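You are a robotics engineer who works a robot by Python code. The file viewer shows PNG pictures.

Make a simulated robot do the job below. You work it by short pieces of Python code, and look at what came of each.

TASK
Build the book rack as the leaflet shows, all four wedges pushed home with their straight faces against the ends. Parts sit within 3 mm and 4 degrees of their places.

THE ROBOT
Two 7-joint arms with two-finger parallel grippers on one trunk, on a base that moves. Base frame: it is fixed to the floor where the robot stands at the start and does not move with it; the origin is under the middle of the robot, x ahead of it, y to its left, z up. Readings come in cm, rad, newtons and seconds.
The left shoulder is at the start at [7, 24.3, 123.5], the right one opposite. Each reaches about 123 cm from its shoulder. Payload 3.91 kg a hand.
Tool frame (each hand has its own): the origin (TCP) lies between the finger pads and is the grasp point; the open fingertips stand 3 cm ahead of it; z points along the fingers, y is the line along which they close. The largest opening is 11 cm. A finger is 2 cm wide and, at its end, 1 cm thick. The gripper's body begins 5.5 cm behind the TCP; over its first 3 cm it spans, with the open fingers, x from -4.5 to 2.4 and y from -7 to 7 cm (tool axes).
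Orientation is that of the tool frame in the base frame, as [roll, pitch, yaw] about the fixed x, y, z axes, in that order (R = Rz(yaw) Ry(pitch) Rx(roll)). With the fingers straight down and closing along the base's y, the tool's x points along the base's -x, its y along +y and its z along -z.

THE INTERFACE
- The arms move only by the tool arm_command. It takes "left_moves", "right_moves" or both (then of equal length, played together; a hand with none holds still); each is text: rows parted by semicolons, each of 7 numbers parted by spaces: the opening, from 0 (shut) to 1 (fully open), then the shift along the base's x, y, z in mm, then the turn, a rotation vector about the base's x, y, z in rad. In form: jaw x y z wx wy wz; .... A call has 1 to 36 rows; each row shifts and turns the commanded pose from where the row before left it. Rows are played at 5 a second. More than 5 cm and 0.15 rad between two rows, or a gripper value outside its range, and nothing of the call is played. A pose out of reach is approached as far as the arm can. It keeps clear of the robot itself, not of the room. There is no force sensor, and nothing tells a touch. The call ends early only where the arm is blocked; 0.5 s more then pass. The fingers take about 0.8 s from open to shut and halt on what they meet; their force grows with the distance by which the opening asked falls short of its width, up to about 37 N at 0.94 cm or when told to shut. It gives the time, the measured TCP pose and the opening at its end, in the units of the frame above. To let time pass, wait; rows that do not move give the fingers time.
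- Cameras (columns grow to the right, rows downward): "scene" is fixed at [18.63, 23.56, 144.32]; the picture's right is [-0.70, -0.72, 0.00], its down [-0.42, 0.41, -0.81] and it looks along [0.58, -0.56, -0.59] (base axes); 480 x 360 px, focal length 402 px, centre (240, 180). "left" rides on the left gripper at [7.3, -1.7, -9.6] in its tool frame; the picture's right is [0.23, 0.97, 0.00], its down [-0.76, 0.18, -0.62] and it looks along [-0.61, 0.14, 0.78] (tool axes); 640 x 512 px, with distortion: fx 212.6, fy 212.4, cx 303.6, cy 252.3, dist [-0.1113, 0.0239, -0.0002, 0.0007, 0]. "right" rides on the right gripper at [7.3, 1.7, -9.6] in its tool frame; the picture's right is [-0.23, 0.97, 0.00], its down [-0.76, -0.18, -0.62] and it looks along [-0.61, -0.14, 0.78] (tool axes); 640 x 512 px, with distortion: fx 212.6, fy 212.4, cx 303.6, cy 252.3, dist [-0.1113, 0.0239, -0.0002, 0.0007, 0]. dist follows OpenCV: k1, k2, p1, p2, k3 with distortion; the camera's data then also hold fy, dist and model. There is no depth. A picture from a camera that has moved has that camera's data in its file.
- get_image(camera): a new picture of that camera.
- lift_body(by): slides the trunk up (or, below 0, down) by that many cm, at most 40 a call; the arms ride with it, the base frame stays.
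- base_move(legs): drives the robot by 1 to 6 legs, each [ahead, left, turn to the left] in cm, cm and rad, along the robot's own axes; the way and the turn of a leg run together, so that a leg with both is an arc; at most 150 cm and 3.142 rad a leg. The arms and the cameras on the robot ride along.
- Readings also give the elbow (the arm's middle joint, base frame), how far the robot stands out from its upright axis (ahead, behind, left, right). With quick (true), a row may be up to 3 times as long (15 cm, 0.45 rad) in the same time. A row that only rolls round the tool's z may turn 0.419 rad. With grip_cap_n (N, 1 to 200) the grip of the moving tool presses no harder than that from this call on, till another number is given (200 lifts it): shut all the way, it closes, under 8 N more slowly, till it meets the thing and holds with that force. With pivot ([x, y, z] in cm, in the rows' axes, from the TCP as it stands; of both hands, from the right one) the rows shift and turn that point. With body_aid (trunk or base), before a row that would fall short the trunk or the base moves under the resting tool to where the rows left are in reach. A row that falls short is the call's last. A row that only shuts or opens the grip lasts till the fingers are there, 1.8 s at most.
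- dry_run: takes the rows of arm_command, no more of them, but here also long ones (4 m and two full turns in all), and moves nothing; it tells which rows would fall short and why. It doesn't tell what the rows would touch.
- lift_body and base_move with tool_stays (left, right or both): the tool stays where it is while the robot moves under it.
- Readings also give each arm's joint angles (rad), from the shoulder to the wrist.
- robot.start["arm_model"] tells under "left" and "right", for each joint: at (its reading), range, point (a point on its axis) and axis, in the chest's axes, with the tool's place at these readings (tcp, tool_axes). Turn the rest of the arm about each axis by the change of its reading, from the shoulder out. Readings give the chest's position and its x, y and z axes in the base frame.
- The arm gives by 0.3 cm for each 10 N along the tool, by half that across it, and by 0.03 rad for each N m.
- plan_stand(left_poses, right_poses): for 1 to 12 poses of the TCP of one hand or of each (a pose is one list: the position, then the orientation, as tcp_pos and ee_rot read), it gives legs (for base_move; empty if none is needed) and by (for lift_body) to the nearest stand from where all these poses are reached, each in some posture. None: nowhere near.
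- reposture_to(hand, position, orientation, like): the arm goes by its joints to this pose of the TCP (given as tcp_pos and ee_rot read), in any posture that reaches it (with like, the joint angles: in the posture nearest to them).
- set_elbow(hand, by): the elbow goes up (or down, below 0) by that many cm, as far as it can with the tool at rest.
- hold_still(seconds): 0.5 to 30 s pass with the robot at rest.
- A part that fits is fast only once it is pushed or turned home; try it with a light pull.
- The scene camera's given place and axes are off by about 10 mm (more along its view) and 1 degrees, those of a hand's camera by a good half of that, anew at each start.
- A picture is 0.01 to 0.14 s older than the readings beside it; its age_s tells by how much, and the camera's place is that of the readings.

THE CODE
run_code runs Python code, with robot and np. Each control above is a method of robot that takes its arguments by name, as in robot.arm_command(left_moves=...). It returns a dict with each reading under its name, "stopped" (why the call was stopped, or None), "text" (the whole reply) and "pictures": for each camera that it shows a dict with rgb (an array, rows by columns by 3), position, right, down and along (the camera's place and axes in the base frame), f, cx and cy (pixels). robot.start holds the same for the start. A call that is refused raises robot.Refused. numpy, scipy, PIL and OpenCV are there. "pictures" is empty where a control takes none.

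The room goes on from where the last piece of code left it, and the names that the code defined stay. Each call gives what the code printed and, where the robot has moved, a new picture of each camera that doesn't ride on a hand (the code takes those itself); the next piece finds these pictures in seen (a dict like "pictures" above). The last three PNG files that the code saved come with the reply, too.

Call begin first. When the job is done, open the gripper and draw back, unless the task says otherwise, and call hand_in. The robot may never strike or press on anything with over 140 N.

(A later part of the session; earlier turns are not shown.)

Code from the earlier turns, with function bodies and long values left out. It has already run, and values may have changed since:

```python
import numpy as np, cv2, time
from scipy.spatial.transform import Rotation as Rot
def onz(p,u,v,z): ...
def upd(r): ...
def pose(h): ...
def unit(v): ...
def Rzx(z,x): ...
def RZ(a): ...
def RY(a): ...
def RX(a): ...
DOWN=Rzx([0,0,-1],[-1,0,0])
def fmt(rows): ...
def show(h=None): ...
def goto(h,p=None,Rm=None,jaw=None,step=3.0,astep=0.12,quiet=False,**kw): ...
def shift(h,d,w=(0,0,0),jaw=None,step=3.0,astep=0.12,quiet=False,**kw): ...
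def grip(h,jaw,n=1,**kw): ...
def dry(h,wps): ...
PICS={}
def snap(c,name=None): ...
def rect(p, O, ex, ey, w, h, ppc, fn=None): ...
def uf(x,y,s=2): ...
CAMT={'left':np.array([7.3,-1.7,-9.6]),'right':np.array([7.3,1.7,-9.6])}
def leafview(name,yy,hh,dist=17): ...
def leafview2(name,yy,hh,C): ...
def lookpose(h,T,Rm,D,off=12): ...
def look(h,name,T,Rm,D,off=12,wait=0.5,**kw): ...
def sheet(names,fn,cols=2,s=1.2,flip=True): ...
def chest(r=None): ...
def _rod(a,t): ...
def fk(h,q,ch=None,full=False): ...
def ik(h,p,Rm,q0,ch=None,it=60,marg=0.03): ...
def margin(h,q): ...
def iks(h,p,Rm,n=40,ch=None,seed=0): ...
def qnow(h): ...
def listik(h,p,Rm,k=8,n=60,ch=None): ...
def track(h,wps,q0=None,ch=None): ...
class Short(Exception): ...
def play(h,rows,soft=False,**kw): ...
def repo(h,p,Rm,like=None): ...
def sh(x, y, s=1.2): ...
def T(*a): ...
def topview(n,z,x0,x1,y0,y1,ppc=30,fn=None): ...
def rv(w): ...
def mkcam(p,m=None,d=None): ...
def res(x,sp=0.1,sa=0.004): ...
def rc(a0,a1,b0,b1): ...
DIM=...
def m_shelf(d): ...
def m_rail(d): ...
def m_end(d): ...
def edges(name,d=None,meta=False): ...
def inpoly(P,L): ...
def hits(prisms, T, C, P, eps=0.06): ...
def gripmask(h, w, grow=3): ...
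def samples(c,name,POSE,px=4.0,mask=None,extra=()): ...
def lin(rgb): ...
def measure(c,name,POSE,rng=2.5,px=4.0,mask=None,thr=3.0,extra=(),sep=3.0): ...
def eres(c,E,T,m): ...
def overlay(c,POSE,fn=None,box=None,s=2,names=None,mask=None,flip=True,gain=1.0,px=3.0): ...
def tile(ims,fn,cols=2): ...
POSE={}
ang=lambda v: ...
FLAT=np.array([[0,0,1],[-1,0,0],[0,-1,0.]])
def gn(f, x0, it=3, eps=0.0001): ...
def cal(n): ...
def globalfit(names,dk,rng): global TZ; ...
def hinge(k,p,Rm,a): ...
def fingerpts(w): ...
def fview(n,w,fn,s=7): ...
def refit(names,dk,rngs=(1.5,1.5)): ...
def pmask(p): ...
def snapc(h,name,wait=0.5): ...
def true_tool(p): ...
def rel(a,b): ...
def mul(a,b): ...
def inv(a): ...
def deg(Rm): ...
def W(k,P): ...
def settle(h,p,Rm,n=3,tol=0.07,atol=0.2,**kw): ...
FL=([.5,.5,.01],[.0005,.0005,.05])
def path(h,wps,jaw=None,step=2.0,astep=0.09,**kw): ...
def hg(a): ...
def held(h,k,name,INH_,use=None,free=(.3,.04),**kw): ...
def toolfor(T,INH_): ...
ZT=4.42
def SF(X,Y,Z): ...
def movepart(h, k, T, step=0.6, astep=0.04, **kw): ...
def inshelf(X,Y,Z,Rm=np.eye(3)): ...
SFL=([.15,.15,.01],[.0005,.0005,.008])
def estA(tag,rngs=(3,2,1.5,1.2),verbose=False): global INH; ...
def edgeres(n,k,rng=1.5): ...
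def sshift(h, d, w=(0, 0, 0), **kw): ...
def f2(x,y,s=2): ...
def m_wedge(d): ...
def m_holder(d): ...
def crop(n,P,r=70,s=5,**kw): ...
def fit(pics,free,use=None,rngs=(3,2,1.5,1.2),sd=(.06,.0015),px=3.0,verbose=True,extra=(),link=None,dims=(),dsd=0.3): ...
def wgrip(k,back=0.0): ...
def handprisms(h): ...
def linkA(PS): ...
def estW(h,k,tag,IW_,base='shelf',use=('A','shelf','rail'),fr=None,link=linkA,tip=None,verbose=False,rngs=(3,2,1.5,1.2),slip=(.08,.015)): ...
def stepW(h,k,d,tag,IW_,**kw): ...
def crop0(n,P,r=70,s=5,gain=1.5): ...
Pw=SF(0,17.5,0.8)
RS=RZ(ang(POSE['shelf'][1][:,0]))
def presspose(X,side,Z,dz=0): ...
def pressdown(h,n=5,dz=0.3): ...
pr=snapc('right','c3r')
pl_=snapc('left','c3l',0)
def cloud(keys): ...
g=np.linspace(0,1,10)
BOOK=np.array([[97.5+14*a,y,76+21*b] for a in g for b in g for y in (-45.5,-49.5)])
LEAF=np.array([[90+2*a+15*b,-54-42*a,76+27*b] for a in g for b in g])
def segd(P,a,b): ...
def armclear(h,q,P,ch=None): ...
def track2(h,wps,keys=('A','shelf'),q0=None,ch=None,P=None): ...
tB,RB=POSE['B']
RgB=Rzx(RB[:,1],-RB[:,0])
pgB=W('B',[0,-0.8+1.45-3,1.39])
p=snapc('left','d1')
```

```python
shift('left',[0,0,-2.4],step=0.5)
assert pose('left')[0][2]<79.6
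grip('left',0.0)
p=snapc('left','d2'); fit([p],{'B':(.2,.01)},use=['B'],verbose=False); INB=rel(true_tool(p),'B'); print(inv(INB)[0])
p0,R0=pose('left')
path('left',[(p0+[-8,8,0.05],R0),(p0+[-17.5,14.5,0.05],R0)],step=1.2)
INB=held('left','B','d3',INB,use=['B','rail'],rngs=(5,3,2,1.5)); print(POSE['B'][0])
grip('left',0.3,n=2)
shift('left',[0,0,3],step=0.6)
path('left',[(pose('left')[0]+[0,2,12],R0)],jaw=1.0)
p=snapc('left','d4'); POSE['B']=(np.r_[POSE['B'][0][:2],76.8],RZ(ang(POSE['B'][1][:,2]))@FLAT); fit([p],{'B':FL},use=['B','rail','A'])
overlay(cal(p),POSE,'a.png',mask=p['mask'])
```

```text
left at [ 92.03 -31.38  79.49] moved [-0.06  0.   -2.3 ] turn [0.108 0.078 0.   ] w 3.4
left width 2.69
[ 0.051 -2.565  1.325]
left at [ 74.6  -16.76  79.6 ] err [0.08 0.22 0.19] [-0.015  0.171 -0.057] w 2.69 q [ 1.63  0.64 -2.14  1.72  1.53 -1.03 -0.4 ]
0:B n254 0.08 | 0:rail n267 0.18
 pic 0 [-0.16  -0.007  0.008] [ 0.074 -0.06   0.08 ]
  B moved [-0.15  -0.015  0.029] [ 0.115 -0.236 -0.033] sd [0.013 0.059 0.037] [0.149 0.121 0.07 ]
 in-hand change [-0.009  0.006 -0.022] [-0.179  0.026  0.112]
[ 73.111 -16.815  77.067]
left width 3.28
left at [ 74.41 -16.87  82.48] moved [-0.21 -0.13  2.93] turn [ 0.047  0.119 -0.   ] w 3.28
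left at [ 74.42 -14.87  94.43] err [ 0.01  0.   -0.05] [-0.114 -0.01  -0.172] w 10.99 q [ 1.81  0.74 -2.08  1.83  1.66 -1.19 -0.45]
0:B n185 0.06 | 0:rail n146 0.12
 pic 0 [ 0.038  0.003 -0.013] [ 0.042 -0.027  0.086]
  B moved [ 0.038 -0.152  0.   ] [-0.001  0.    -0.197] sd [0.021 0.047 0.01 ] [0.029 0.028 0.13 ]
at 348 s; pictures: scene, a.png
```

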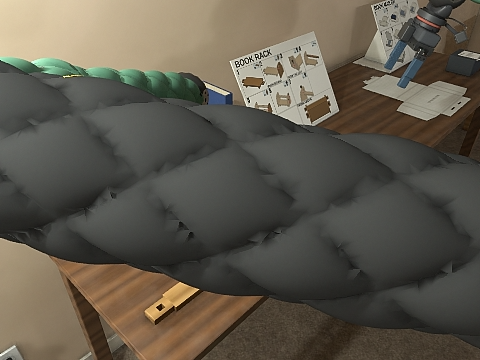

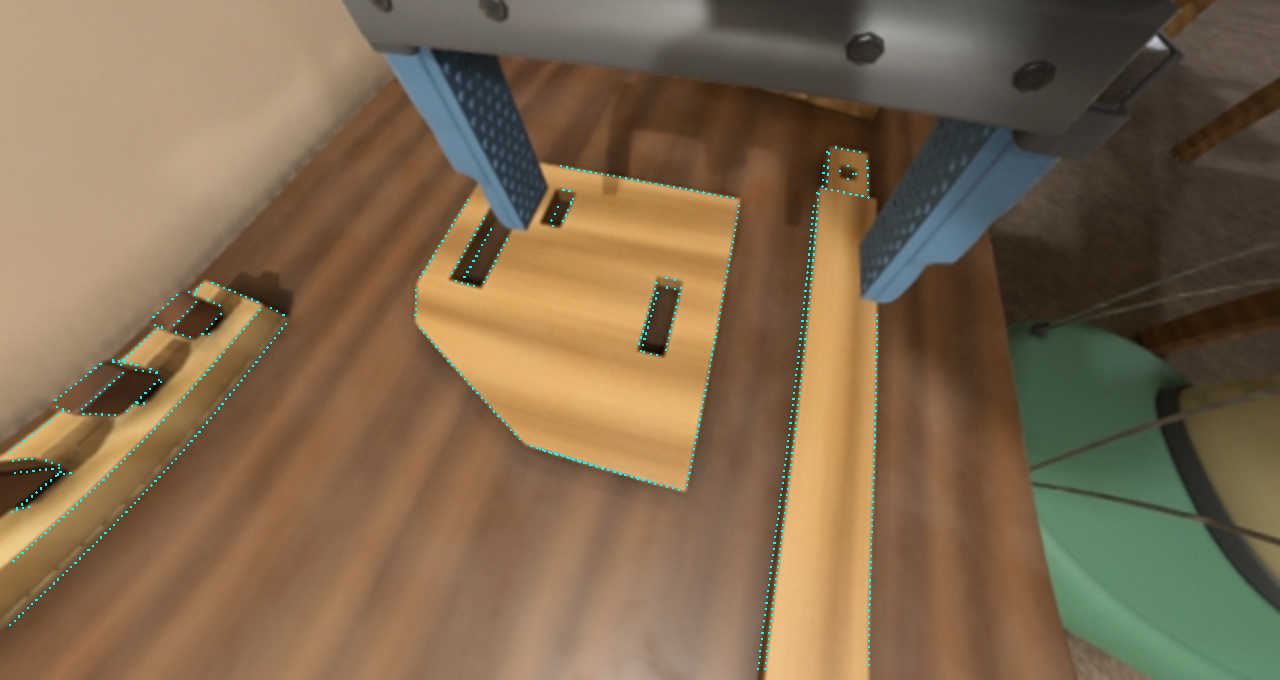

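```python
path('left',[([72,0,108],RZ(-50)@DOWN),([70,14,116],RZ(-30)@DOWN)],step=3)
RS=RZ(ang(POSE['shelf'][1][:,0])); POSE['shelf']=(POSE['shelf'][0],RS.copy())
tB,RB=POSE['B']; Rg=Rzx(RB[:,1],RB[:,0]); pg=W('B',[2.0,-0.8+1.5-3,19.48]); INH0=rel((pg,Rg),'B')
p9,R9=hinge('B',pg,Rg,90)
wps=[([80,-40,115],Rg),(pg+[0,0,15],Rg),(pg,Rg)]+[hinge('B',pg,Rg,a) for a in (30,60,75)]
carry=[(p9+[4,0,3],RZ(15)@R9),(p9+[7,0,14],RZ(40)@R9),toolfor(inshelf(0,36,20),INH0),toolfor(inshelf(0,0,20),INH0),toolfor(inshelf(0,-28.5,8),INH0),toolfor(inshelf(0,-28.5,-ZT),INH0),toolfor(inshelf(0,-15.8,-ZT),INH0)]
track2('right',wps+carry); dry('right',wps+carry)
```

```text
left at [ 70.07  13.97 116.18] err [ 0.07 -0.03  0.18] [-0.058 -0.033 -0.172] w 10.99 q [ 2.19  1.18 -2.11  1.82  1.79 -1.55  0.05]
ok [ 1.99  0.47 -1.97  1.59  1.94 -1.37 -0.64] marg 0.35 el [ 51. -80. 143.] clear [52.  30.7 20.8]
ok [ 1.63 -0.06 -1.99  0.86  1.91 -1.29 -0.79] marg 0.34 el [ 59. -52. 126.] clear [24.1 18.6 17.3]
ok [ 1.45 -0.13 -2.04  0.69  1.86 -1.19 -0.86] marg 0.27 el [ 58. -48. 116.] clear [15.3  8.  22.1]
ok [ 1.77 -0.02 -2.27  1.33  1.35 -0.8  -0.1 ] marg 0.30 el [ 58. -55. 132.] clear [18.5  9.5 19.4]
ok [ 1.9  -0.02 -2.36  1.72  0.59 -1.08  0.68] marg 0.21 el [ 57. -55. 139.] clear [33.4 15.6 17.3]
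ok [ 1.9  -0.06 -2.4   1.85  0.37 -1.38  0.87] marg 0.17 el [ 57. -53. 139.] clear [36.9 16.9 16.7]
ok [ 1.93 -0.05 -2.5   1.91 -0.04 -1.46  1.  ] marg 0.06 el [ 56. -54. 140.] clear [37.5 13.8 13.8]
ok [ 2.11  0.09 -2.53  1.92 -0.49 -1.04  1.22] marg 0.04 el [ 53. -61. 149.] clear [41.6 11.6 11.6]
ok [ 2.19  0.32 -2.52  1.78 -1.69 -0.87  2.08] marg 0.04 el [ 49. -73. 151.] clear [50.5 11.6 11.6]
ok [ 2.23  1.   -2.54  1.84 -2.52 -0.93  2.57] marg 0.03 el [  31. -103.  141.] clear [55.7 18.1 17.8]
FAIL [ 2.06  1.26 -2.54  1.5  -2.83 -1.37  2.66] marg 0.03 el [  23. -110.  130.] clear [59.1 31.5 27.7]
ok [ 1.81  1.17 -2.53  1.39 -2.74 -1.42  2.44] marg 0.03 el [  28. -108.  127.] clear [55.4 27.8 19.6]
ok [ 1.8   1.1  -2.49  1.57 -2.67 -1.21  2.38] marg 0.05 el [  32. -106.  127.] clear [54.  17.5 11.3]
every row is in reach
at 351 s; pictures: scene
```

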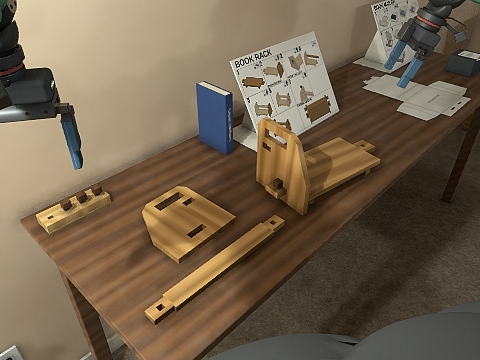

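```python
path('right',wps[:2],step=3)
goto('right',pg+[0,0,3],Rg,jaw=0.327,step=2); settle('right',pg+[0,0,3],Rg)
p=snapc('right','e1'); fit([p],{'B':FL},use=['B'])
print(rel('B',true_tool(p))[0])
overlay(cal(p),POSE,'a.png',mask=p['mask'])
```

```text
right at [ 92.95 -17.24  93.92] err [ 0.222  0.075 -0.18 ] [-0.178  0.076  0.128] w 11.02 q [ 1.65 -0.04 -1.98  0.92  1.89 -1.29 -0.76]
right at [ 92.56 -17.46  82.18] err [-0.168 -0.145  0.08 ] ang 0.20 w 3.56 q [ 1.51 -0.08 -2.02  0.82  1.84 -1.19 -0.79]
right settled [ 92.82 -17.27  82.08] err [ 0.092  0.045 -0.02 ] [-0.024 -0.381  0.129] w 3.56
0:B n434 0.20
 pic 0 [-0.002  0.001 -0.075] [-0.008 -0.067 -0.001]
  B moved [ 0.121 -0.072  0.002] [ 0.001  0.002 -0.011] sd [0.06  0.068 0.01 ] [0.028 0.028 0.103]
[ 1.896 -5.203 19.448]
at 362 s; pictures: scene, a.png
```

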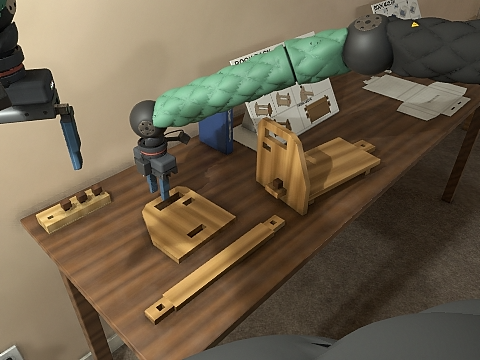

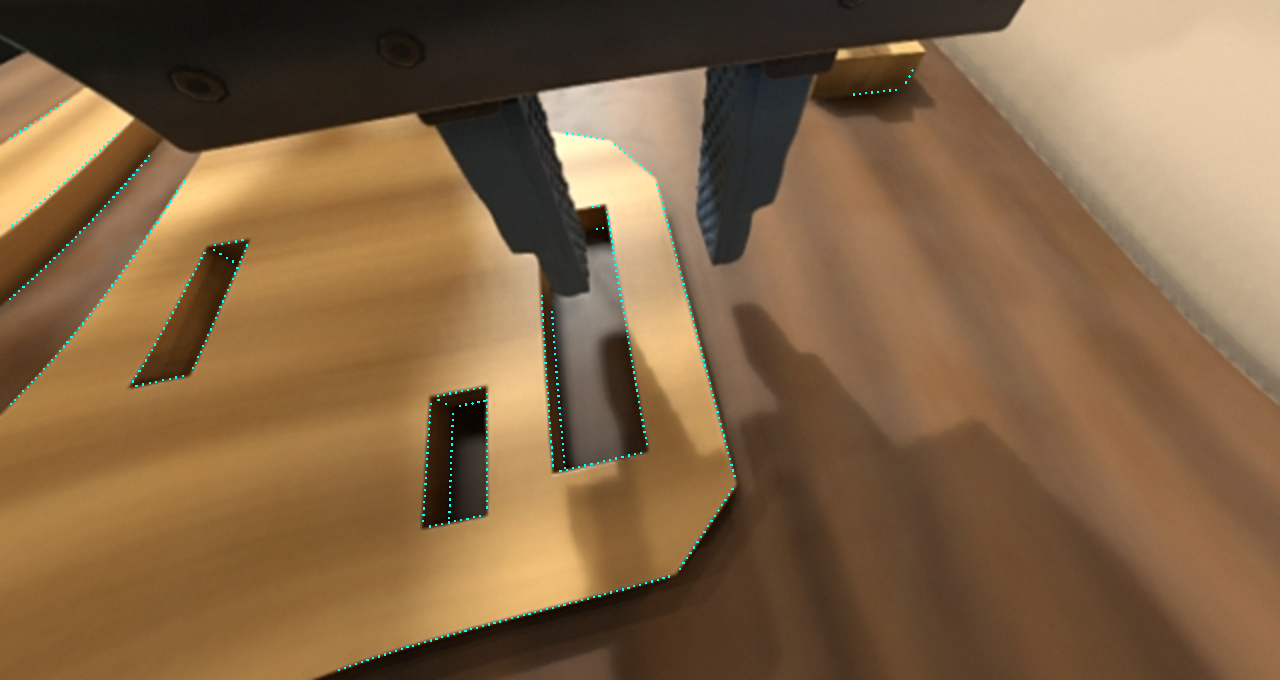

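```python
shift('right',[0.05,0,-2.92],step=0.6)
p=snapc('right','e2'); fit([p],{'B':FL},use=['B'],verbose=False)
r_=rel('B',true_tool(p)); print(r_[0])
assert abs(r_[0][1]+2.3)<0.25 and abs(r_[0][2]-19.48)<0.4
grip('right',0.0)
p=snapc('right','e3'); fit([p],{'B':(.3,.03)},use=['B'],verbose=False); INH=rel(true_tool(p),'B'); print(inv(INH)[0])
HP=W('B',[0,0.8,0]); HP[2]=76.0; HA=POSE['B'][1][:,0].copy(); HA[2]=0; HA=unit(HA); pg0,Rg0=pose('right')
path('right',[hg(a) for a in range(4,41,4)])
INH=held('right','B','e4',INH,rngs=(5,3,2,1.5),verbose=False)
p9,R9=hg(90)
path('right',[hg(a) for a in range(45,76,5)]+[(p9+[4,0,3],RZ(15)@R9),(p9+[7,0,14],RZ(35)@R9),(p9+[8,-2,25],RZ(45)@R9)],step=1.8,astep=0.07)
INH=held('right','B','e5',INH,rngs=(5,3,2,1.5),verbose=False); print(POSE['B'][0]); show('right')
```

```text
right at [ 92.87 -17.3   79.2 ] moved [ 0.06 -0.01 -2.88] turn [-0.01   0.114  0.114] w 3.56
[ 1.904 -2.318 19.591]
right width 2.1
[ 1.85  -2.277 19.504]
right at [ 86.22 -17.76  91.13] err [0.165 0.058 0.056] [ 0.194 -0.148  0.05 ] w 2.1 q [ 1.79  0.06 -2.2   1.52  0.99 -0.91  0.18]
 in-hand change [0.034 0.03  0.117] [ 0.209  0.33  -0.157]
right at [ 77.88 -21.45 120.39] err [-0.166 -0.203 -0.203] [-0.168  0.049  0.022] w 2.1 q [ 1.99  0.45 -2.11  1.97 -0.47 -0.66  0.81]
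 in-hand change [-0.022 -0.006 -0.036] [-0.238  0.423  0.131]
[ 77.962 -18.472 100.841]
right p [ 77.89 -21.45 120.37] z [ 0.643  0.765 -0.   ] x [ 0.765 -0.643 -0.001] w 2.1 q [ 1.99  0.45 -2.11  1.97 -0.47 -0.66  0.81] el [ 51. -80. 142.]
at 376 s; pictures: scene
```

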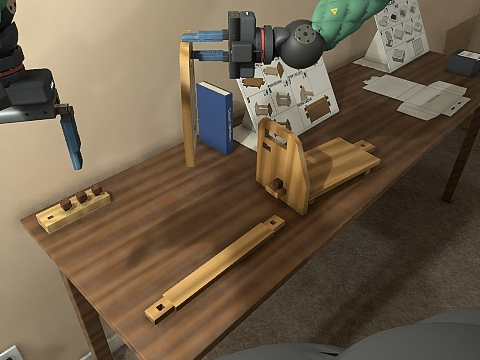

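```python
r=upd(robot.set_elbow(hand='right',by=-21)); show('right')
carry=[toolfor(inshelf(0,30,20.5),INH),toolfor(inshelf(0,-5,20.5),INH),toolfor(inshelf(0,-29,12),INH),toolfor(inshelf(0,-29,-ZT+1),INH)]
track2('right',carry); dry('right',carry)
```

```text
right p [ 77.93 -21.48 120.35] z [ 0.643  0.765 -0.   ] x [ 0.765 -0.643  0.001] w 2.1 q [ 1.52  0.56 -1.56  1.97 -0.07 -0.53  0.02] el [ 53. -85. 121.]
ok [ 1.48  0.74 -1.51  1.83 -0.09  0.39  0.03] marg 0.56 el [ 47. -92. 120.] clear [36.  18.6 18.4]
ok [ 1.42  1.24 -1.45  1.81 -0.04  0.9  -0.02] marg 0.64 el [  26. -108.  121.] clear [39.4 20.2 18.4]
ok [ 1.31  1.39 -1.49  1.51  0.01  1.35 -0.18] marg 0.66 el [  18. -111.  121.] clear [54.8 34.3 31.1]
ok [ 1.15  1.3  -1.56  1.4   0.05  1.38 -0.42] marg 0.62 el [  22. -110.  117.] clear [54.4 28.4 20.7]
every row is in reach
at 378 s; pictures: scene
```

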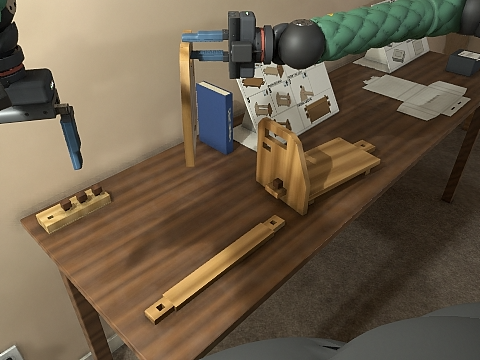

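```python
for q in [(1320,378),(1530,309),(1417,90),(1505,172),(1440,66)]: print(q,onz(cal('r2'),*sh(*q),76))
carry=[toolfor(inshelf(0,30,20.5),INH),toolfor(inshelf(0,-5,20.5),INH),toolfor(inshelf(3,-29,12),INH),toolfor(inshelf(3,-29,-ZT+1.5),INH)]
path('right',carry,step=2.2,astep=0.07)
INH=held('right','B','e6',INH,use=['B','shelf','A'],rngs=(5,3,2,1.5)); t_,R_=rel('shelf','B'); print(t_,deg(R_))
overlay(cal('e6'),POSE,'a.png',mask=PICS['e6']['mask'])
```

```text
(1320, 378) [ 58.792 -85.688  76.   ]
(1530, 309) [  58.5   -103.504   76.   ]
(1417, 90) [  77.763 -113.378   76.   ]
(1505, 172) [  66.299 -113.911   76.   ]
(1440, 66) [  80.486 -121.126   76.   ]
right at [ 72.48 -90.19  97.02] err [ 0.116 -0.076  0.004] [0.255 0.165 0.21 ] w 2.1 q [ 1.17  1.27 -1.54  1.36  0.04  1.39 -0.38]
0:B n414 0.30 | 0:shelf n5 0.35 | 0:A n14 0.07
 pic 0 [-0.01   0.001  0.001] [0.002 0.006 0.008]
  B moved [0.014 0.018 0.003] [ 0.066 -0.055  0.308] sd [0.046 0.065 0.057] [0.123 0.098 0.169]
 in-hand change [ 0.025 -0.001  0.019] [ 0.069 -0.3   -0.053]
[  3.049 -28.952  -2.907] [0.306 0.146 0.519]
at 389 s; pictures: scene, a.png
```

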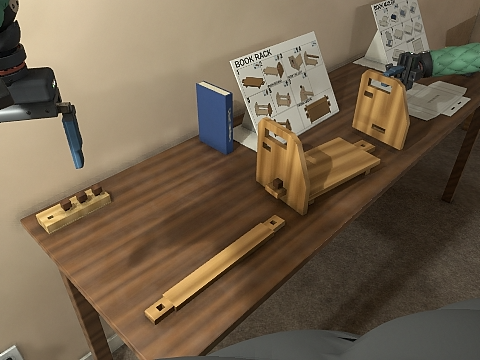

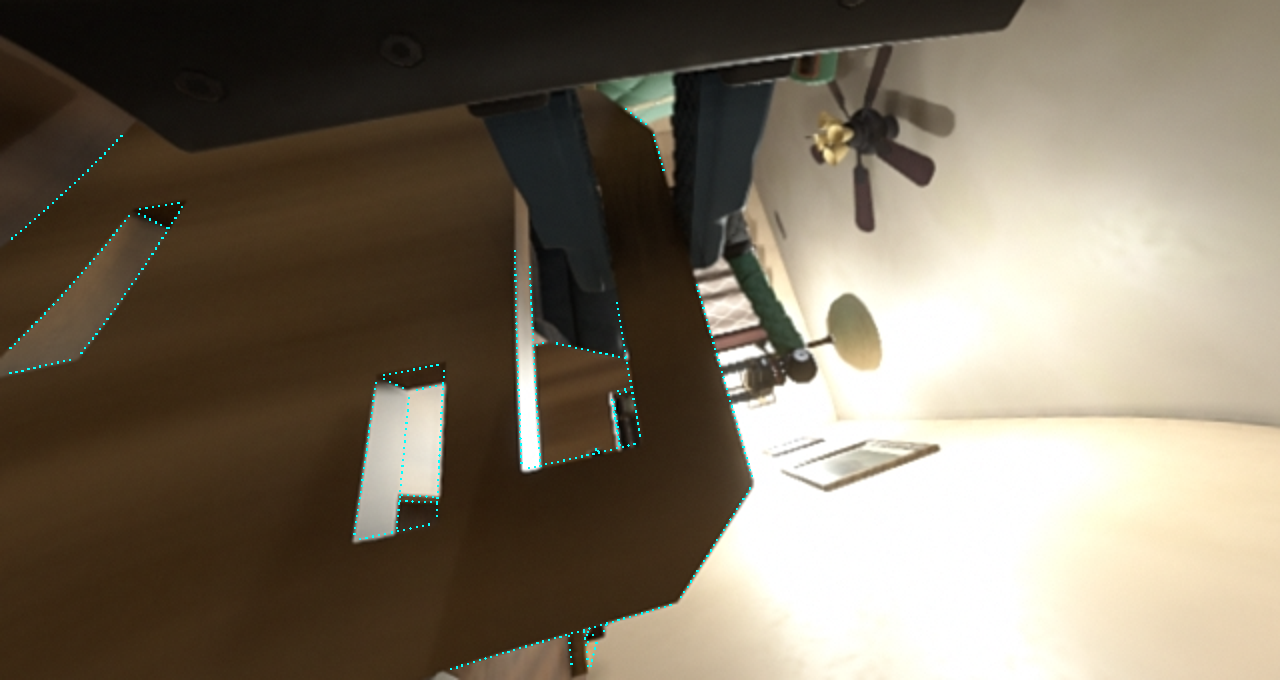

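```python
movepart('right','B',inshelf(3,-29,-ZT+0.3),step=0.4)
INH=held('right','B','e7',INH,verbose=False); t_,R_=rel('shelf','B'); print(t_,deg(R_))
movepart('right','B',inshelf(3,-29,-ZT-0.12),step=0.1)
INH=held('right','B','e8',INH,verbose=False); t_,R_=rel('shelf','B'); print(t_,deg(R_))
grip('right',0.315,n=4)
INH2=held('right','B','e9',INH,verbose=False); t_,R_=rel('shelf','B'); print(t_,deg(R_),inv(INH2)[0])
if abs(deg(R_)[0])<1:
    sshift('right',(0,-3.5,0),step=0.5)
    p=snapc('right','e10'); fit([p],{'B':(.2,.01)},use=['B'],verbose=False); t_,R_=rel('shelf','B'); print(t_,deg(R_))
```

```text
in-hand change [-0.002 -0.001 -0.007] [-0.016 -0.019  0.01 ]
[  2.728 -28.689  -4.07 ] [0.232 0.148 0.014]
 in-hand change [-0.004 -0.001  0.001] [0.015 0.028 0.006]
[  3.046 -29.096  -4.522] [-0.038 -0.191  0.045]
right width 3.45
 in-hand change [ 0.003  0.017 -0.051] [-0.002 -0.109  0.131]
[  3.023 -29.174  -4.504] [-0.039  0.055  0.153] [ 1.806 -2.296 19.544]
[  3.053 -29.138  -4.478] [-0.127  0.019  0.031]
at 397 s; pictures: scene
```

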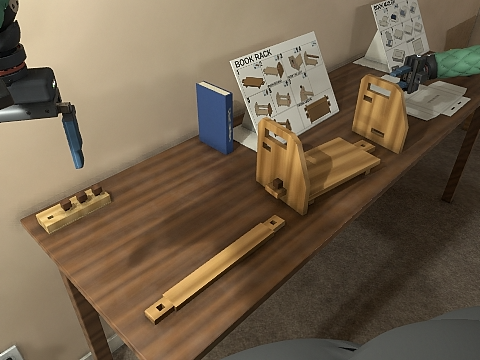

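```python
POSE['B']=(np.r_[POSE['B'][0][:2],76.0],RZ(ang(POSE['B'][1][:,0])))
sshift('right',(0,-3,0),step=1)
path('right',[(pose('right')[0]+[-3,-1,18],pose('right')[1])],jaw=1.0,step=3)
s_,c_=np.sin(np.radians(35)),np.cos(np.radians(35))
GR=(np.array([0,-5.5,-1.45+3*c_+s_]),Rzx([0,-s_,-c_],[0,-c_,s_]))
Tg=mul(POSE['rail'],GR); print(Tg)
ZR=13.235+0.8-ZT; print('rail top in shelf',ZR)
wl=[(Tg[0]+[4,10,20],RZ(50)@RY(10)@DOWN),(Tg[0]+[0,0,6],Tg[1]),Tg,(Tg[0]+[0,0,26],Tg[1]),mul(inshelf(6.2,-6.5,23),GR),mul(inshelf(6.2,-6.5,ZR),GR),mul(inshelf(6.2,0,ZR),GR)]
track2('left',wl,keys=('A','B')); dry('left',wl)
Rr=RS@RZ(35)@RY(-55)@DOWN; pr_=lookpose('right',SF(6.2,15,9),Rr,24,16); print(rel('shelf',(pr_,Rr))[0],rel('shelf',(pr_+Rr@CAMT['right'],Rr))[0],rel('shelf',(pr_-19*Rr[:,2],Rr))[0])
wr=[([62,-75,114],RS@RZ(50)@RY(-55)@DOWN),(pr_+[-4,-4,8],Rr),(pr_,Rr)]
track2('right',wr,keys=('A','B')); dry('right',wr)
```

```text
right at [ 68.67 -97.68 113.4 ] err [0.05 0.07 0.01] [ 0.032  0.285 -0.115] w 11.0 q [ 1.37  1.42 -1.5   1.41  0.    1.47 -0.14]
(array([ 65.688, -20.59 ,  79.172]), array([[ 0.039, -0.999,  0.027],
       [-0.818, -0.047, -0.573],
       [ 0.574,  0.   , -0.819]]))
rail top in shelf 9.615
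ok [ 1.97  0.83 -2.2   1.88  1.93 -1.15  1.74] marg 0.37 el [ 41.  27. 136.] clear [66.2 34.4 28.9]
ok [ 1.72  0.83 -2.22  1.96  1.92 -0.51  2.4 ] marg 0.35 el [ 44.  27. 126.] clear [64.4 27.  20.4]
ok [ 1.64  0.79 -2.23  1.9   1.9  -0.45  2.36] marg 0.34 el [ 45.  26. 123.] clear [63.1 26.3 20.1]
ok [ 1.97  0.9  -2.11  2.05  2.08 -0.75  2.46] marg 0.34 el [ 39.  30. 135.] clear [63.8 26.6 20.2]
ok [ 1.76 -0.03 -1.89  1.28  2.2  -0.79  2.52] marg 0.37 el [ 58. -15. 132.] clear [37.4 18.6 10.4]
ok [ 1.62 -0.06 -1.96  1.23  2.15 -0.69  2.47] marg 0.35 el [ 59. -17. 124.] clear [30.5 10.4 13.8]
ok [ 1.63  0.05 -1.97  1.33  2.14 -0.68  2.44] marg 0.40 el [ 59. -11. 125.] clear [32.7  8.   8.4]
every row is in reach
[-1.542  7.504 17.287] [-12.389   1.984  16.814] [-14.291  -1.423  28.185]
ok [ 1.32  1.57 -1.27  2.22 -1.4   0.65  2.96] marg 0.04 el [   9. -113.  123.] clear [52.5 22.9 16. ]
FAIL [ 2.22  1.02 -2.54  2.12 -1.08  0.05  2.97] marg 0.03 el [  31. -104.  139.] clear [49.4 20.7 18.7]
FAIL [ 2.05  0.78 -2.48  2.2   0.15 -0.63  1.86] marg 0.03 el [ 42. -95. 139.] clear [42.  17.9  8.8]
every row is in reach
at 399 s; pictures: scene
```

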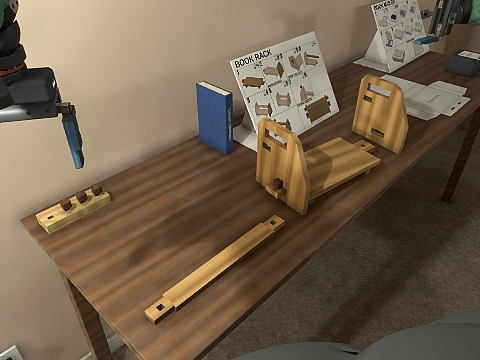

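```python
GR2=(np.array([0,4.5,-1.45+3*c_+s_]),Rzx([0,s_,-c_],[0,c_,s_]))
Tg=mul(POSE['rail'],GR2); print(Tg)
rest=[(Tg[0]+[0,0,6],Tg[1]),Tg,(Tg[0]+[0,0,26],Tg[1]),mul(inshelf(6.2,-6.5,23),GR2),mul(inshelf(6.2,-6.5,ZR),GR2),mul(inshelf(6.2,0,ZR),GR2)]
s=listik('right',Tg[0],Tg[1],k=6); s=listik('right',*rest[-1],k=6)
wr=[([68,-70,116],Rzx([0,0.8,-0.6],[1,0.6,0.45])),([66,-30,112],Tg[1])]+rest
track2('right',wr,keys=('A','B')); dry('right',wr)
```

```text
(array([ 65.215, -10.601,  79.17 ]), array([[-0.039,  0.999, -0.027],
       [ 0.818,  0.047,  0.573],
       [ 0.573, -0.   , -0.819]]))
[ 1.01  0.26 -1.41  1.63 -1.91  1.02 -0.35] m 0.66 el [ 50. -69.  95.]
[ 0.78  0.18 -1.11  1.63 -2.09  1.26 -0.47] m 0.58 el [ 44. -65.  86.]
[ 0.75  0.17 -1.07  1.63 -2.11  1.29 -0.49] m 0.57 el [ 43. -65.  84.]
[ 1.49  0.19 -2.01  1.63 -1.54  0.52 -0.24] m 0.56 el [ 58. -66. 117.]
[ 0.72  0.15 -1.04  1.63 -2.14  1.31 -0.51] m 0.56 el [ 42. -64.  84.]
[ 0.7   0.14 -1.01  1.63 -2.15  1.34 -0.52] m 0.54 el [ 41. -63.  83.]
[ 1.14  0.88 -1.27  1.72 -1.43  1.1  -0.77] m 0.80 el [ 39. -98. 108.]
[ 1.    0.85 -1.08  1.72 -1.52  1.2  -0.76] m 0.80 el [ 38. -97. 104.]
[ 1.19  0.89 -1.35  1.72 -1.4   1.06 -0.77] m 0.80 el [ 39. -99. 110.]
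[ 1.42  0.9  -1.66  1.72  1.89 -0.91  2.32] m 0.68 el [ 41. -99. 117.]
[ 1.4   0.9  -1.63  1.72  1.87 -0.93  2.33] m 0.67 el [ 41. -99. 116.]
[ 1.6   0.88 -1.91  1.72 -1.12  0.8  -0.88] m 0.66 el [ 42. -98. 123.]
ok [ 1.56  1.27 -1.47  1.85 -0.74  1.17 -0.18] marg 0.57 el [  24. -109.  123.] clear [46.  22.3 16.2]
ok [ 1.64  0.64 -1.56  1.95 -1.3   1.02 -0.36] marg 0.53 el [ 50. -88. 126.] clear [26.2 25.4 18.1]
ok [ 1.38  0.26 -1.76  1.69 -1.65  0.75 -0.22] marg 0.57 el [ 57. -69. 112.] clear [17.4  6.3 13.9]
ok [ 1.32  0.25 -1.8   1.63 -1.69  0.71 -0.26] marg 0.65 el [ 56. -69. 109.] clear [16.2  2.9 14.6]
ok [ 1.58  0.29 -1.62  1.78 -1.47  0.92 -0.17] marg 0.66 el [ 58. -71. 123.] clear [16.8  4.6 14.9]
ok [ 1.51  1.02 -1.54  1.76 -1.17  1.11 -0.82] marg 0.62 el [  36. -103.  121.] clear [22.  18.6 10.4]
ok [ 1.37  0.99 -1.59  1.71 -1.23  0.97 -0.91] marg 0.76 el [  37. -102.  116.] clear [30.4  9.5 13.2]
ok [ 1.38  0.91 -1.61  1.72 -1.28  0.94 -0.81] marg 0.80 el [ 40. -99. 116.] clear [26.5 10.7 10.3]
every row is in reach
at 399 s; pictures: scene
```

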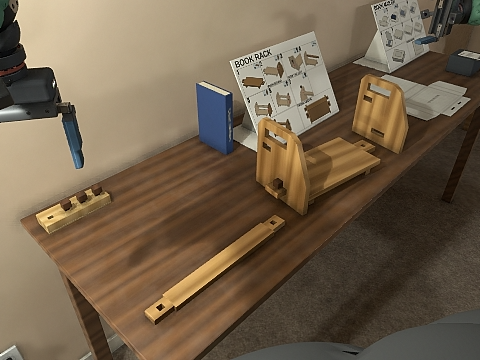

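```python
path('right',wr[:2],step=3,astep=0.1)
r=upd(robot.set_elbow(hand='right',by=14)); show('right')
track2('right',rest,keys=('A','B'))
goto('right',Tg[0]+[0,0,12],Tg[1],jaw=0.56,step=2.5)
P_=np.concatenate([cloud(('A','B')),BOOK,LEAF]); print(armclear('right',qnow('right'),P_))
goto('right',Tg[0]+[0,0,3.5],Tg[1],step=1.5); settle('right',Tg[0]+[0,0,3.5],Tg[1]); print(armclear('right',qnow('right'),P_))
p=snapc('right','f1'); fit([p],{'rail':FL},use=['rail'])
t_,R_=rel('rail',true_tool(p)); print(t_,deg(R_@GR2[1].T))
overlay(cal(p),POSE,'a.png',mask=p['mask'])
```

```text
right at [ 66.12 -29.85 111.94] err [ 0.12  0.15 -0.06] [-0.2   -0.28   0.497] w 11.0 q [ 1.65  0.65 -1.57  1.98 -1.31  1.   -0.35]
right p [ 66.18 -29.79 112.01] z [-0.027  0.571 -0.82 ] x [-0.047  0.819  0.572] w 11.0 q [ 1.96  0.6  -1.95  1.98 -1.06  0.74 -0.48] el [ 49. -87. 140.]
ok [ 1.68  0.15 -2.15  1.69 -1.34  0.4  -0.26] marg 0.42 el [ 59. -63. 128.] clear [30.1 10.6 14.3]
ok [ 1.61  0.12 -2.18  1.64 -1.38  0.35 -0.27] marg 0.38 el [ 59. -62. 124.] clear [26.2  6.8 14.6]
ok [ 1.88  0.23 -1.97  1.79 -1.16  0.6  -0.28] marg 0.40 el [ 57. -68. 138.] clear [28.4  8.9 14.9]
ok [ 1.82  0.99 -1.96  1.76 -0.98  0.94 -0.93] marg 0.57 el [  37. -102.  130.] clear [34.8 18.6 10.4]
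ok [ 1.66  0.96 -2.01  1.72 -1.01  0.79 -1.02] marg 0.56 el [  39. -101.  125.] clear [34.1 11.3 13.2]
ok [ 1.67  0.87 -2.02  1.72 -1.04  0.74 -0.93] marg 0.55 el [ 43. -97. 126.] clear [31.3 13.  10.3]
right at [ 65.05 -10.75  91.02] err [-0.165 -0.149 -0.15 ] ang 0.31 w 6.18 q [ 1.77  0.17 -2.12  1.76 -1.33  0.43 -0.21]
[34.9, 15.5, 18.2]
right at [ 65.11 -10.64  82.67] err [-0.105 -0.039 -0.   ] ang 0.51 w 6.18 q [ 1.67  0.13 -2.18  1.69 -1.38  0.36 -0.24]
right settled [ 65.21 -10.58  82.72] err [-0.005  0.021  0.05 ] [-0.149 -0.182 -0.068] w 6.18
[29.3, 10.1, 15.5]
0:rail n187 0.22
 pic 0 [-0.001 -0.001  0.038] [ 0.035  0.003 -0.   ]
  rail moved [ 0.037  0.054 -0.001] [-0.005 -0.     0.039] sd [0.062 0.069 0.01 ] [0.028 0.029 0.108]
[-0.051  4.468  5.18 ] [-0.117 -0.174 -0.107]
at 414 s; pictures: scene, a.png
```

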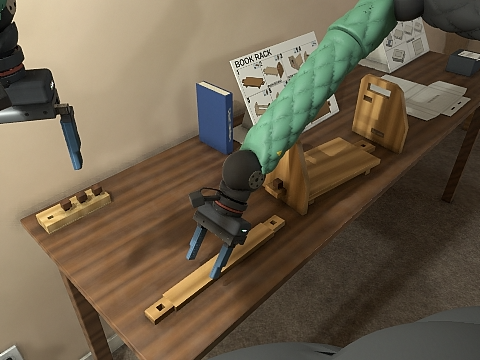

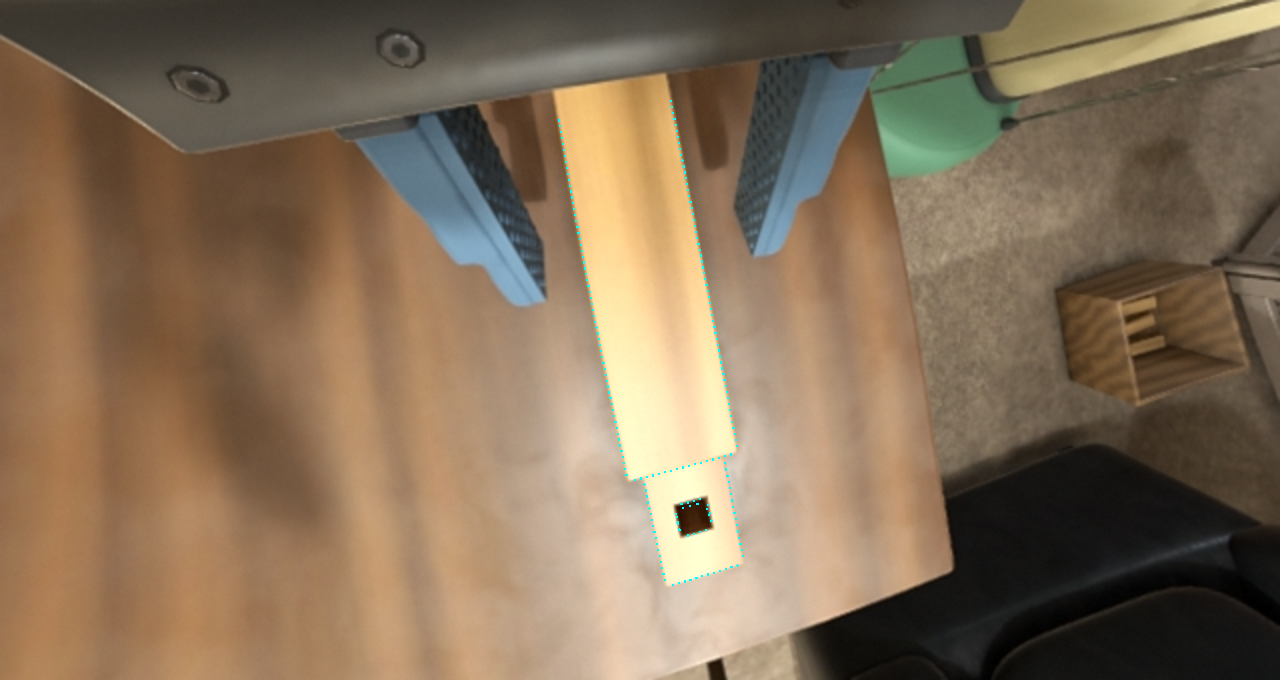

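```python
shift('right',[0.04,0,-3.57],step=0.6)
p=snapc('right','f2'); fit([p],{'rail':FL},use=['rail'],verbose=False); print(rel('rail',true_tool(p))[0],GR2[0])
grip('right',0.0)
p=snapc('right','f3'); fit([p],{'rail':([.2,.2,.01],[.003,.001,.02])},use=['rail'],verbose=False); INR=rel(true_tool(p),'rail'); print(inv(INR)[0])
shift('right',[0,0,5],step=0.8)
INR=held('right','rail','f4',INR,free=(.08,.03)); print(deg(POSE['rail'][1]))
overlay(cal('f4'),POSE,'a.png',mask=PICS['f4']['mask'])
```

```text
right at [ 65.29 -10.6   78.92] moved [ 0.09 -0.02 -3.81] turn [-0.064  0.138 -0.016] w 6.18
[0.057 4.515 1.576] [0.    4.5   1.581]
right width 4.34
[0.021 4.363 1.643]
right at [ 65.26 -10.57  84.13] moved [ 0.05 -0.01  5.02] turn [-0.004  0.094  0.066] w 4.34
0:rail n176 0.19
 pic 0 [ 0.007 -0.015  0.033] [-0.006 -0.001  0.001]
  rail moved [-0.012  0.027 -0.058] [ 0.134  0.334 -0.035] sd [0.05  0.053 0.059] [0.233 0.776 0.11 ]
 in-hand change [-0.017 -0.016  0.1  ] [0.249 0.156 0.217]
[-0.092  0.432  2.574]
at 420 s; pictures: scene, a.png
```

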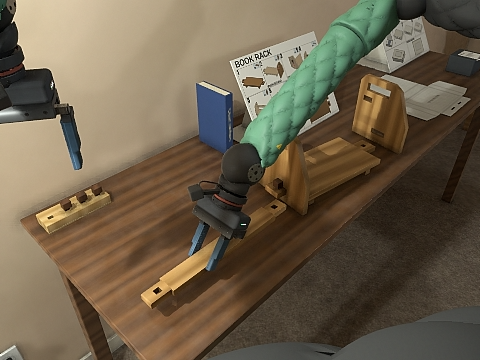

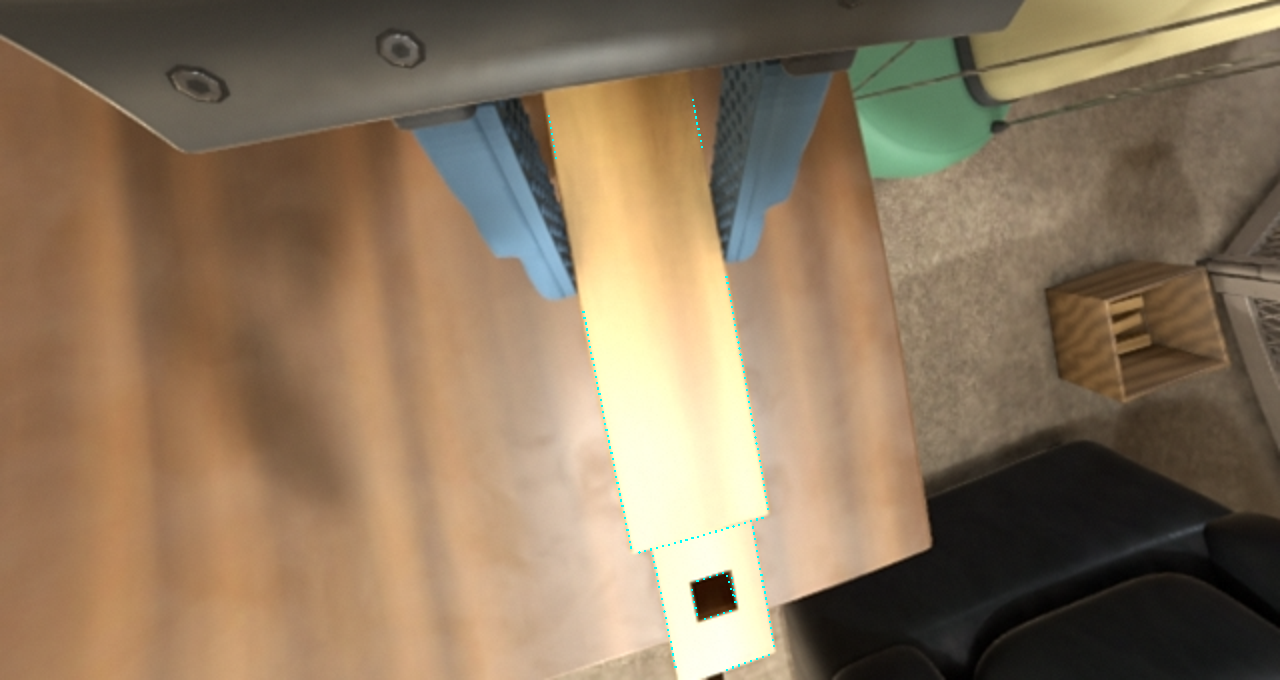

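```python
wr=[(pose('right')[0]+[0,0,21],pose('right')[1]),toolfor(inshelf(6.2,-6.4,23),INR)]
path('right',wr,step=2,astep=0.06)
INR=held('right','rail','f5',INR,free=(.05,.03),use=['rail','A','shelf'],verbose=False); t_,R_=rel('shelf','rail'); print(t_,deg(R_))
path('right',[toolfor(inshelf(6.2,-6.4,ZR),INR)],step=1.2)
Rl=RS@RZ(-90)@RY(-82)@DOWN; pl=SF(6.6,33.5,9.3)-Rl@CAMT['left']; print(rel('shelf',(pl,Rl))[0])
wl=[([78,-2,108],RZ(-70)@RY(-45)@DOWN),(pl+[1,10,4],Rl),(pl,Rl)]
track2('left',wl)
path('left',wl,step=3,astep=0.1)
pr=snapc('right','f6r'); pl_=snapc('left','f6l',0); POSE['rail']=mul(true_tool(pr),INR)
overlay(cal(pr),POSE,'a.png',mask=pr['mask']); overlay(cal(pl_),POSE,'b.png',mask=pl_['mask'])
```

```text
right at [ 77.07 -61.31 105.02] err [ 0.053 -0.123 -0.114] [-0.24  -0.443 -0.322] w 4.34 q [ 1.85  1.   -1.98  1.79 -1.    0.93 -0.91]
 in-hand change [-0.038  0.018 -0.122] [-0.104  0.089 -0.141]
[ 6.257 -6.567 22.987] [-0.036 -0.636 -0.273]
right at [ 77.13 -61.1   91.77] err [ 0.11  -0.018  0.106] [-0.018  0.226 -0.185] w 4.34 q [ 1.66  0.96 -2.    1.74 -1.04  0.8  -1.  ]
[ 8.3   22.977 15.193]
ok [ 1.78  1.12 -1.89  1.78  2.19 -0.82 -0.84] marg 0.48 el [ 31.  37. 128.] clear [67.8 52.6 43.8]
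ok [ 1.24  0.72 -1.46  1.45  2.83 -0.94 -1.64] marg 0.03 el [ 46.  23. 110.] clear [58.7 30.3 20.3]
ok [ 1.2   0.59 -1.48  1.43  2.81 -0.82 -1.66] marg 0.04 el [ 49.  17. 107.] clear [53.4 19.8  9.9]
left at [ 81.91 -36.65  95.4 ] err [-0.005 -0.121 -0.204] [0.318 0.21  0.078] w 10.99 q [ 0.96  0.55 -1.1   1.47  2.41 -0.92 -1.4 ]
at 440 s; pictures: scene, a.png, b.png
```

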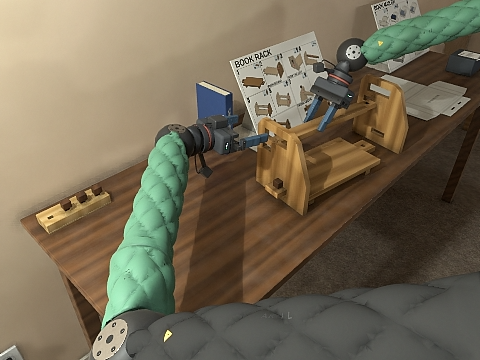

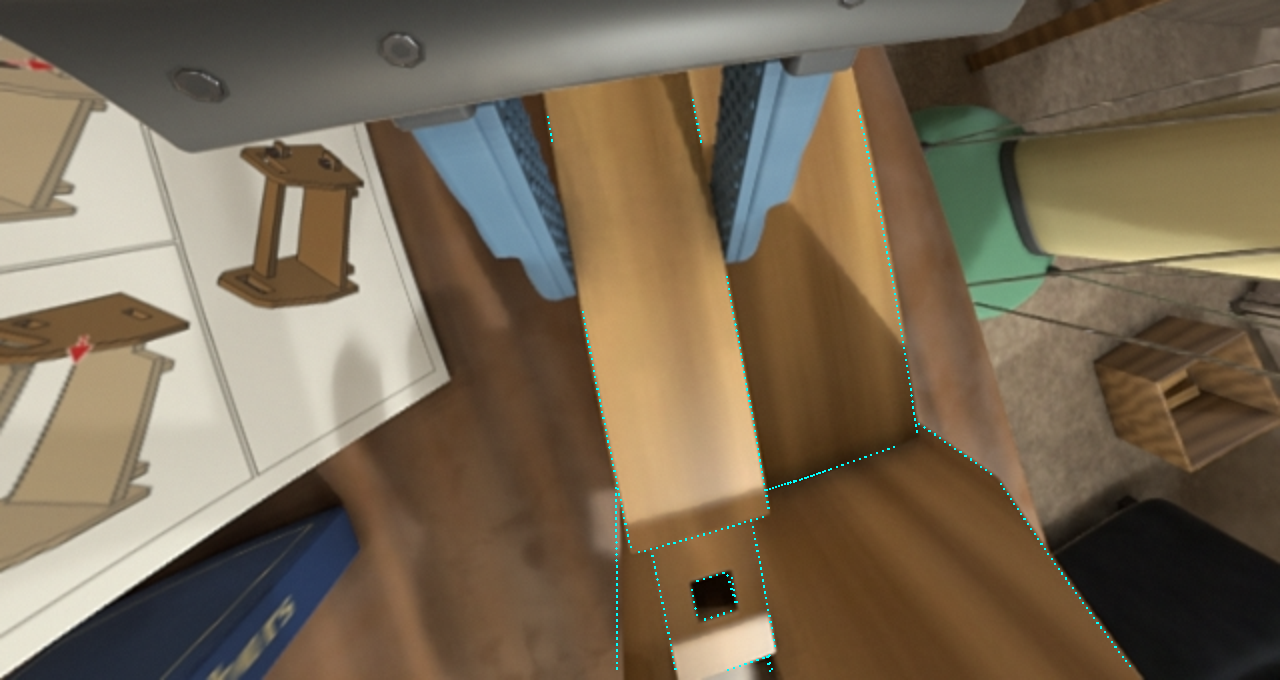

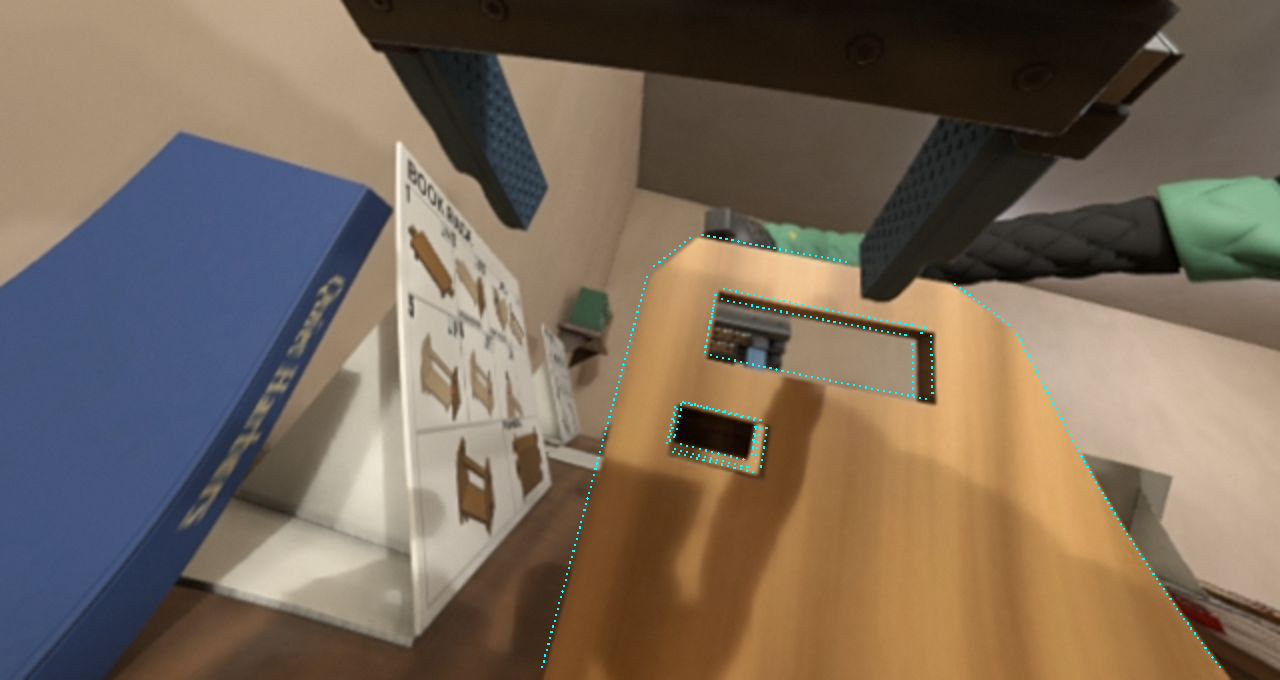

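```python
RA_TGT=np.array([DIM['ux'],0,13.235+0.8])
def estR(tag,verbose=False,rngs=(3,2,1.5,1.2)):
    global INR
    pr=snapc('right',tag+'r'); pl_=snapc('left',tag+'l',0)
    POSE['rail']=mul(true_tool(pr),INR); a0=POSE['A']
    fit([pr,pl_],{'A':(.2,.02),'shelf':SFL,'rail':(.06,.012)},use=['A','shelf','rail'],rngs=rngs,link=linkA,verbose=verbose)
    t_,R_=rel('A','rail'); tip=t_+R_@[0,DIM['ql'],-0.8]-[DIM['ux'],-0.8,13.235]; n=rel(true_tool(pr),'rail'); da=rel(a0,'A')
    print('tip-mouth',tip,'rot',deg(R_),'| slip',deg(n[1]@INR[1].T),'| A moved',da[0],deg(da[1])); INR=n
    return tip,deg(R_)
tip,rr=estR('f7',True)
def railA(gap,dx=0,dz=0): return mul(POSE['A'],(np.array([DIM['ux']+dx,-0.8-gap-DIM['ql'],14.035+dz]),np.eye(3)))
movepart('right','rail',railA(0.35),step=0.4); tip,rr=estR('f8')
def vR(tag,ov=False):
    Pm=W('A',[DIM['ux'],-0.8,13.235]); f=(lambda n,P,r,s,gain:crop(n,P,r,s,gain=gain,names=['rail','A'])) if ov else crop0
    return [f(tag+'l',Pm,24,11,1.6),f(tag+'r',Pm+[0,-1.5,0.8],45,5.9,1.6)]
tile(vR('f8')+vR('f8',True),'a.png')
```

```text
0:A n92 0.13 | 0:shelf n71 0.09 | 0:rail n172 0.18 | 1:A n314 0.19 | 1:rail n12 0.13
 pic 0 [ 0.022 -0.042 -0.002] [ 0.026 -0.033  0.04 ]
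 pic 1 [-0.019  0.139  0.058] [ 0.043  0.047 -0.09 ]
  A moved [-0.125  0.103 -0.053] [ 0.07  -0.142  0.001] sd [0.044 0.048 0.025] [0.163 0.092 0.176]
  shelf moved [-0.142  0.089 -0.003] [-0.009  0.001 -0.16 ] sd [0.046 0.049 0.01 ] [0.028 0.028 0.137]
  rail moved [ 0.031 -0.121  0.064] [ 0.049 -0.094  0.076] sd [0.037 0.039 0.044] [0.151 0.467 0.094]
tip-mouth [ 0.113 -1.98   0.219] rot [-0.084  0.15  -0.135] | slip [-0.027  0.029 -0.063] | A moved [-0.136  0.088 -0.054] [ 0.086 -0.133  0.001]
tip-mouth [-0.103 -0.133 -0.142] rot [-0.115 -0.075  0.339] | slip [-0.042 -0.279 -0.057] | A moved [ 0.127 -0.042 -0.009] [-0.097 -0.021 -0.023]
at 443 s; pictures: scene, a.png
```

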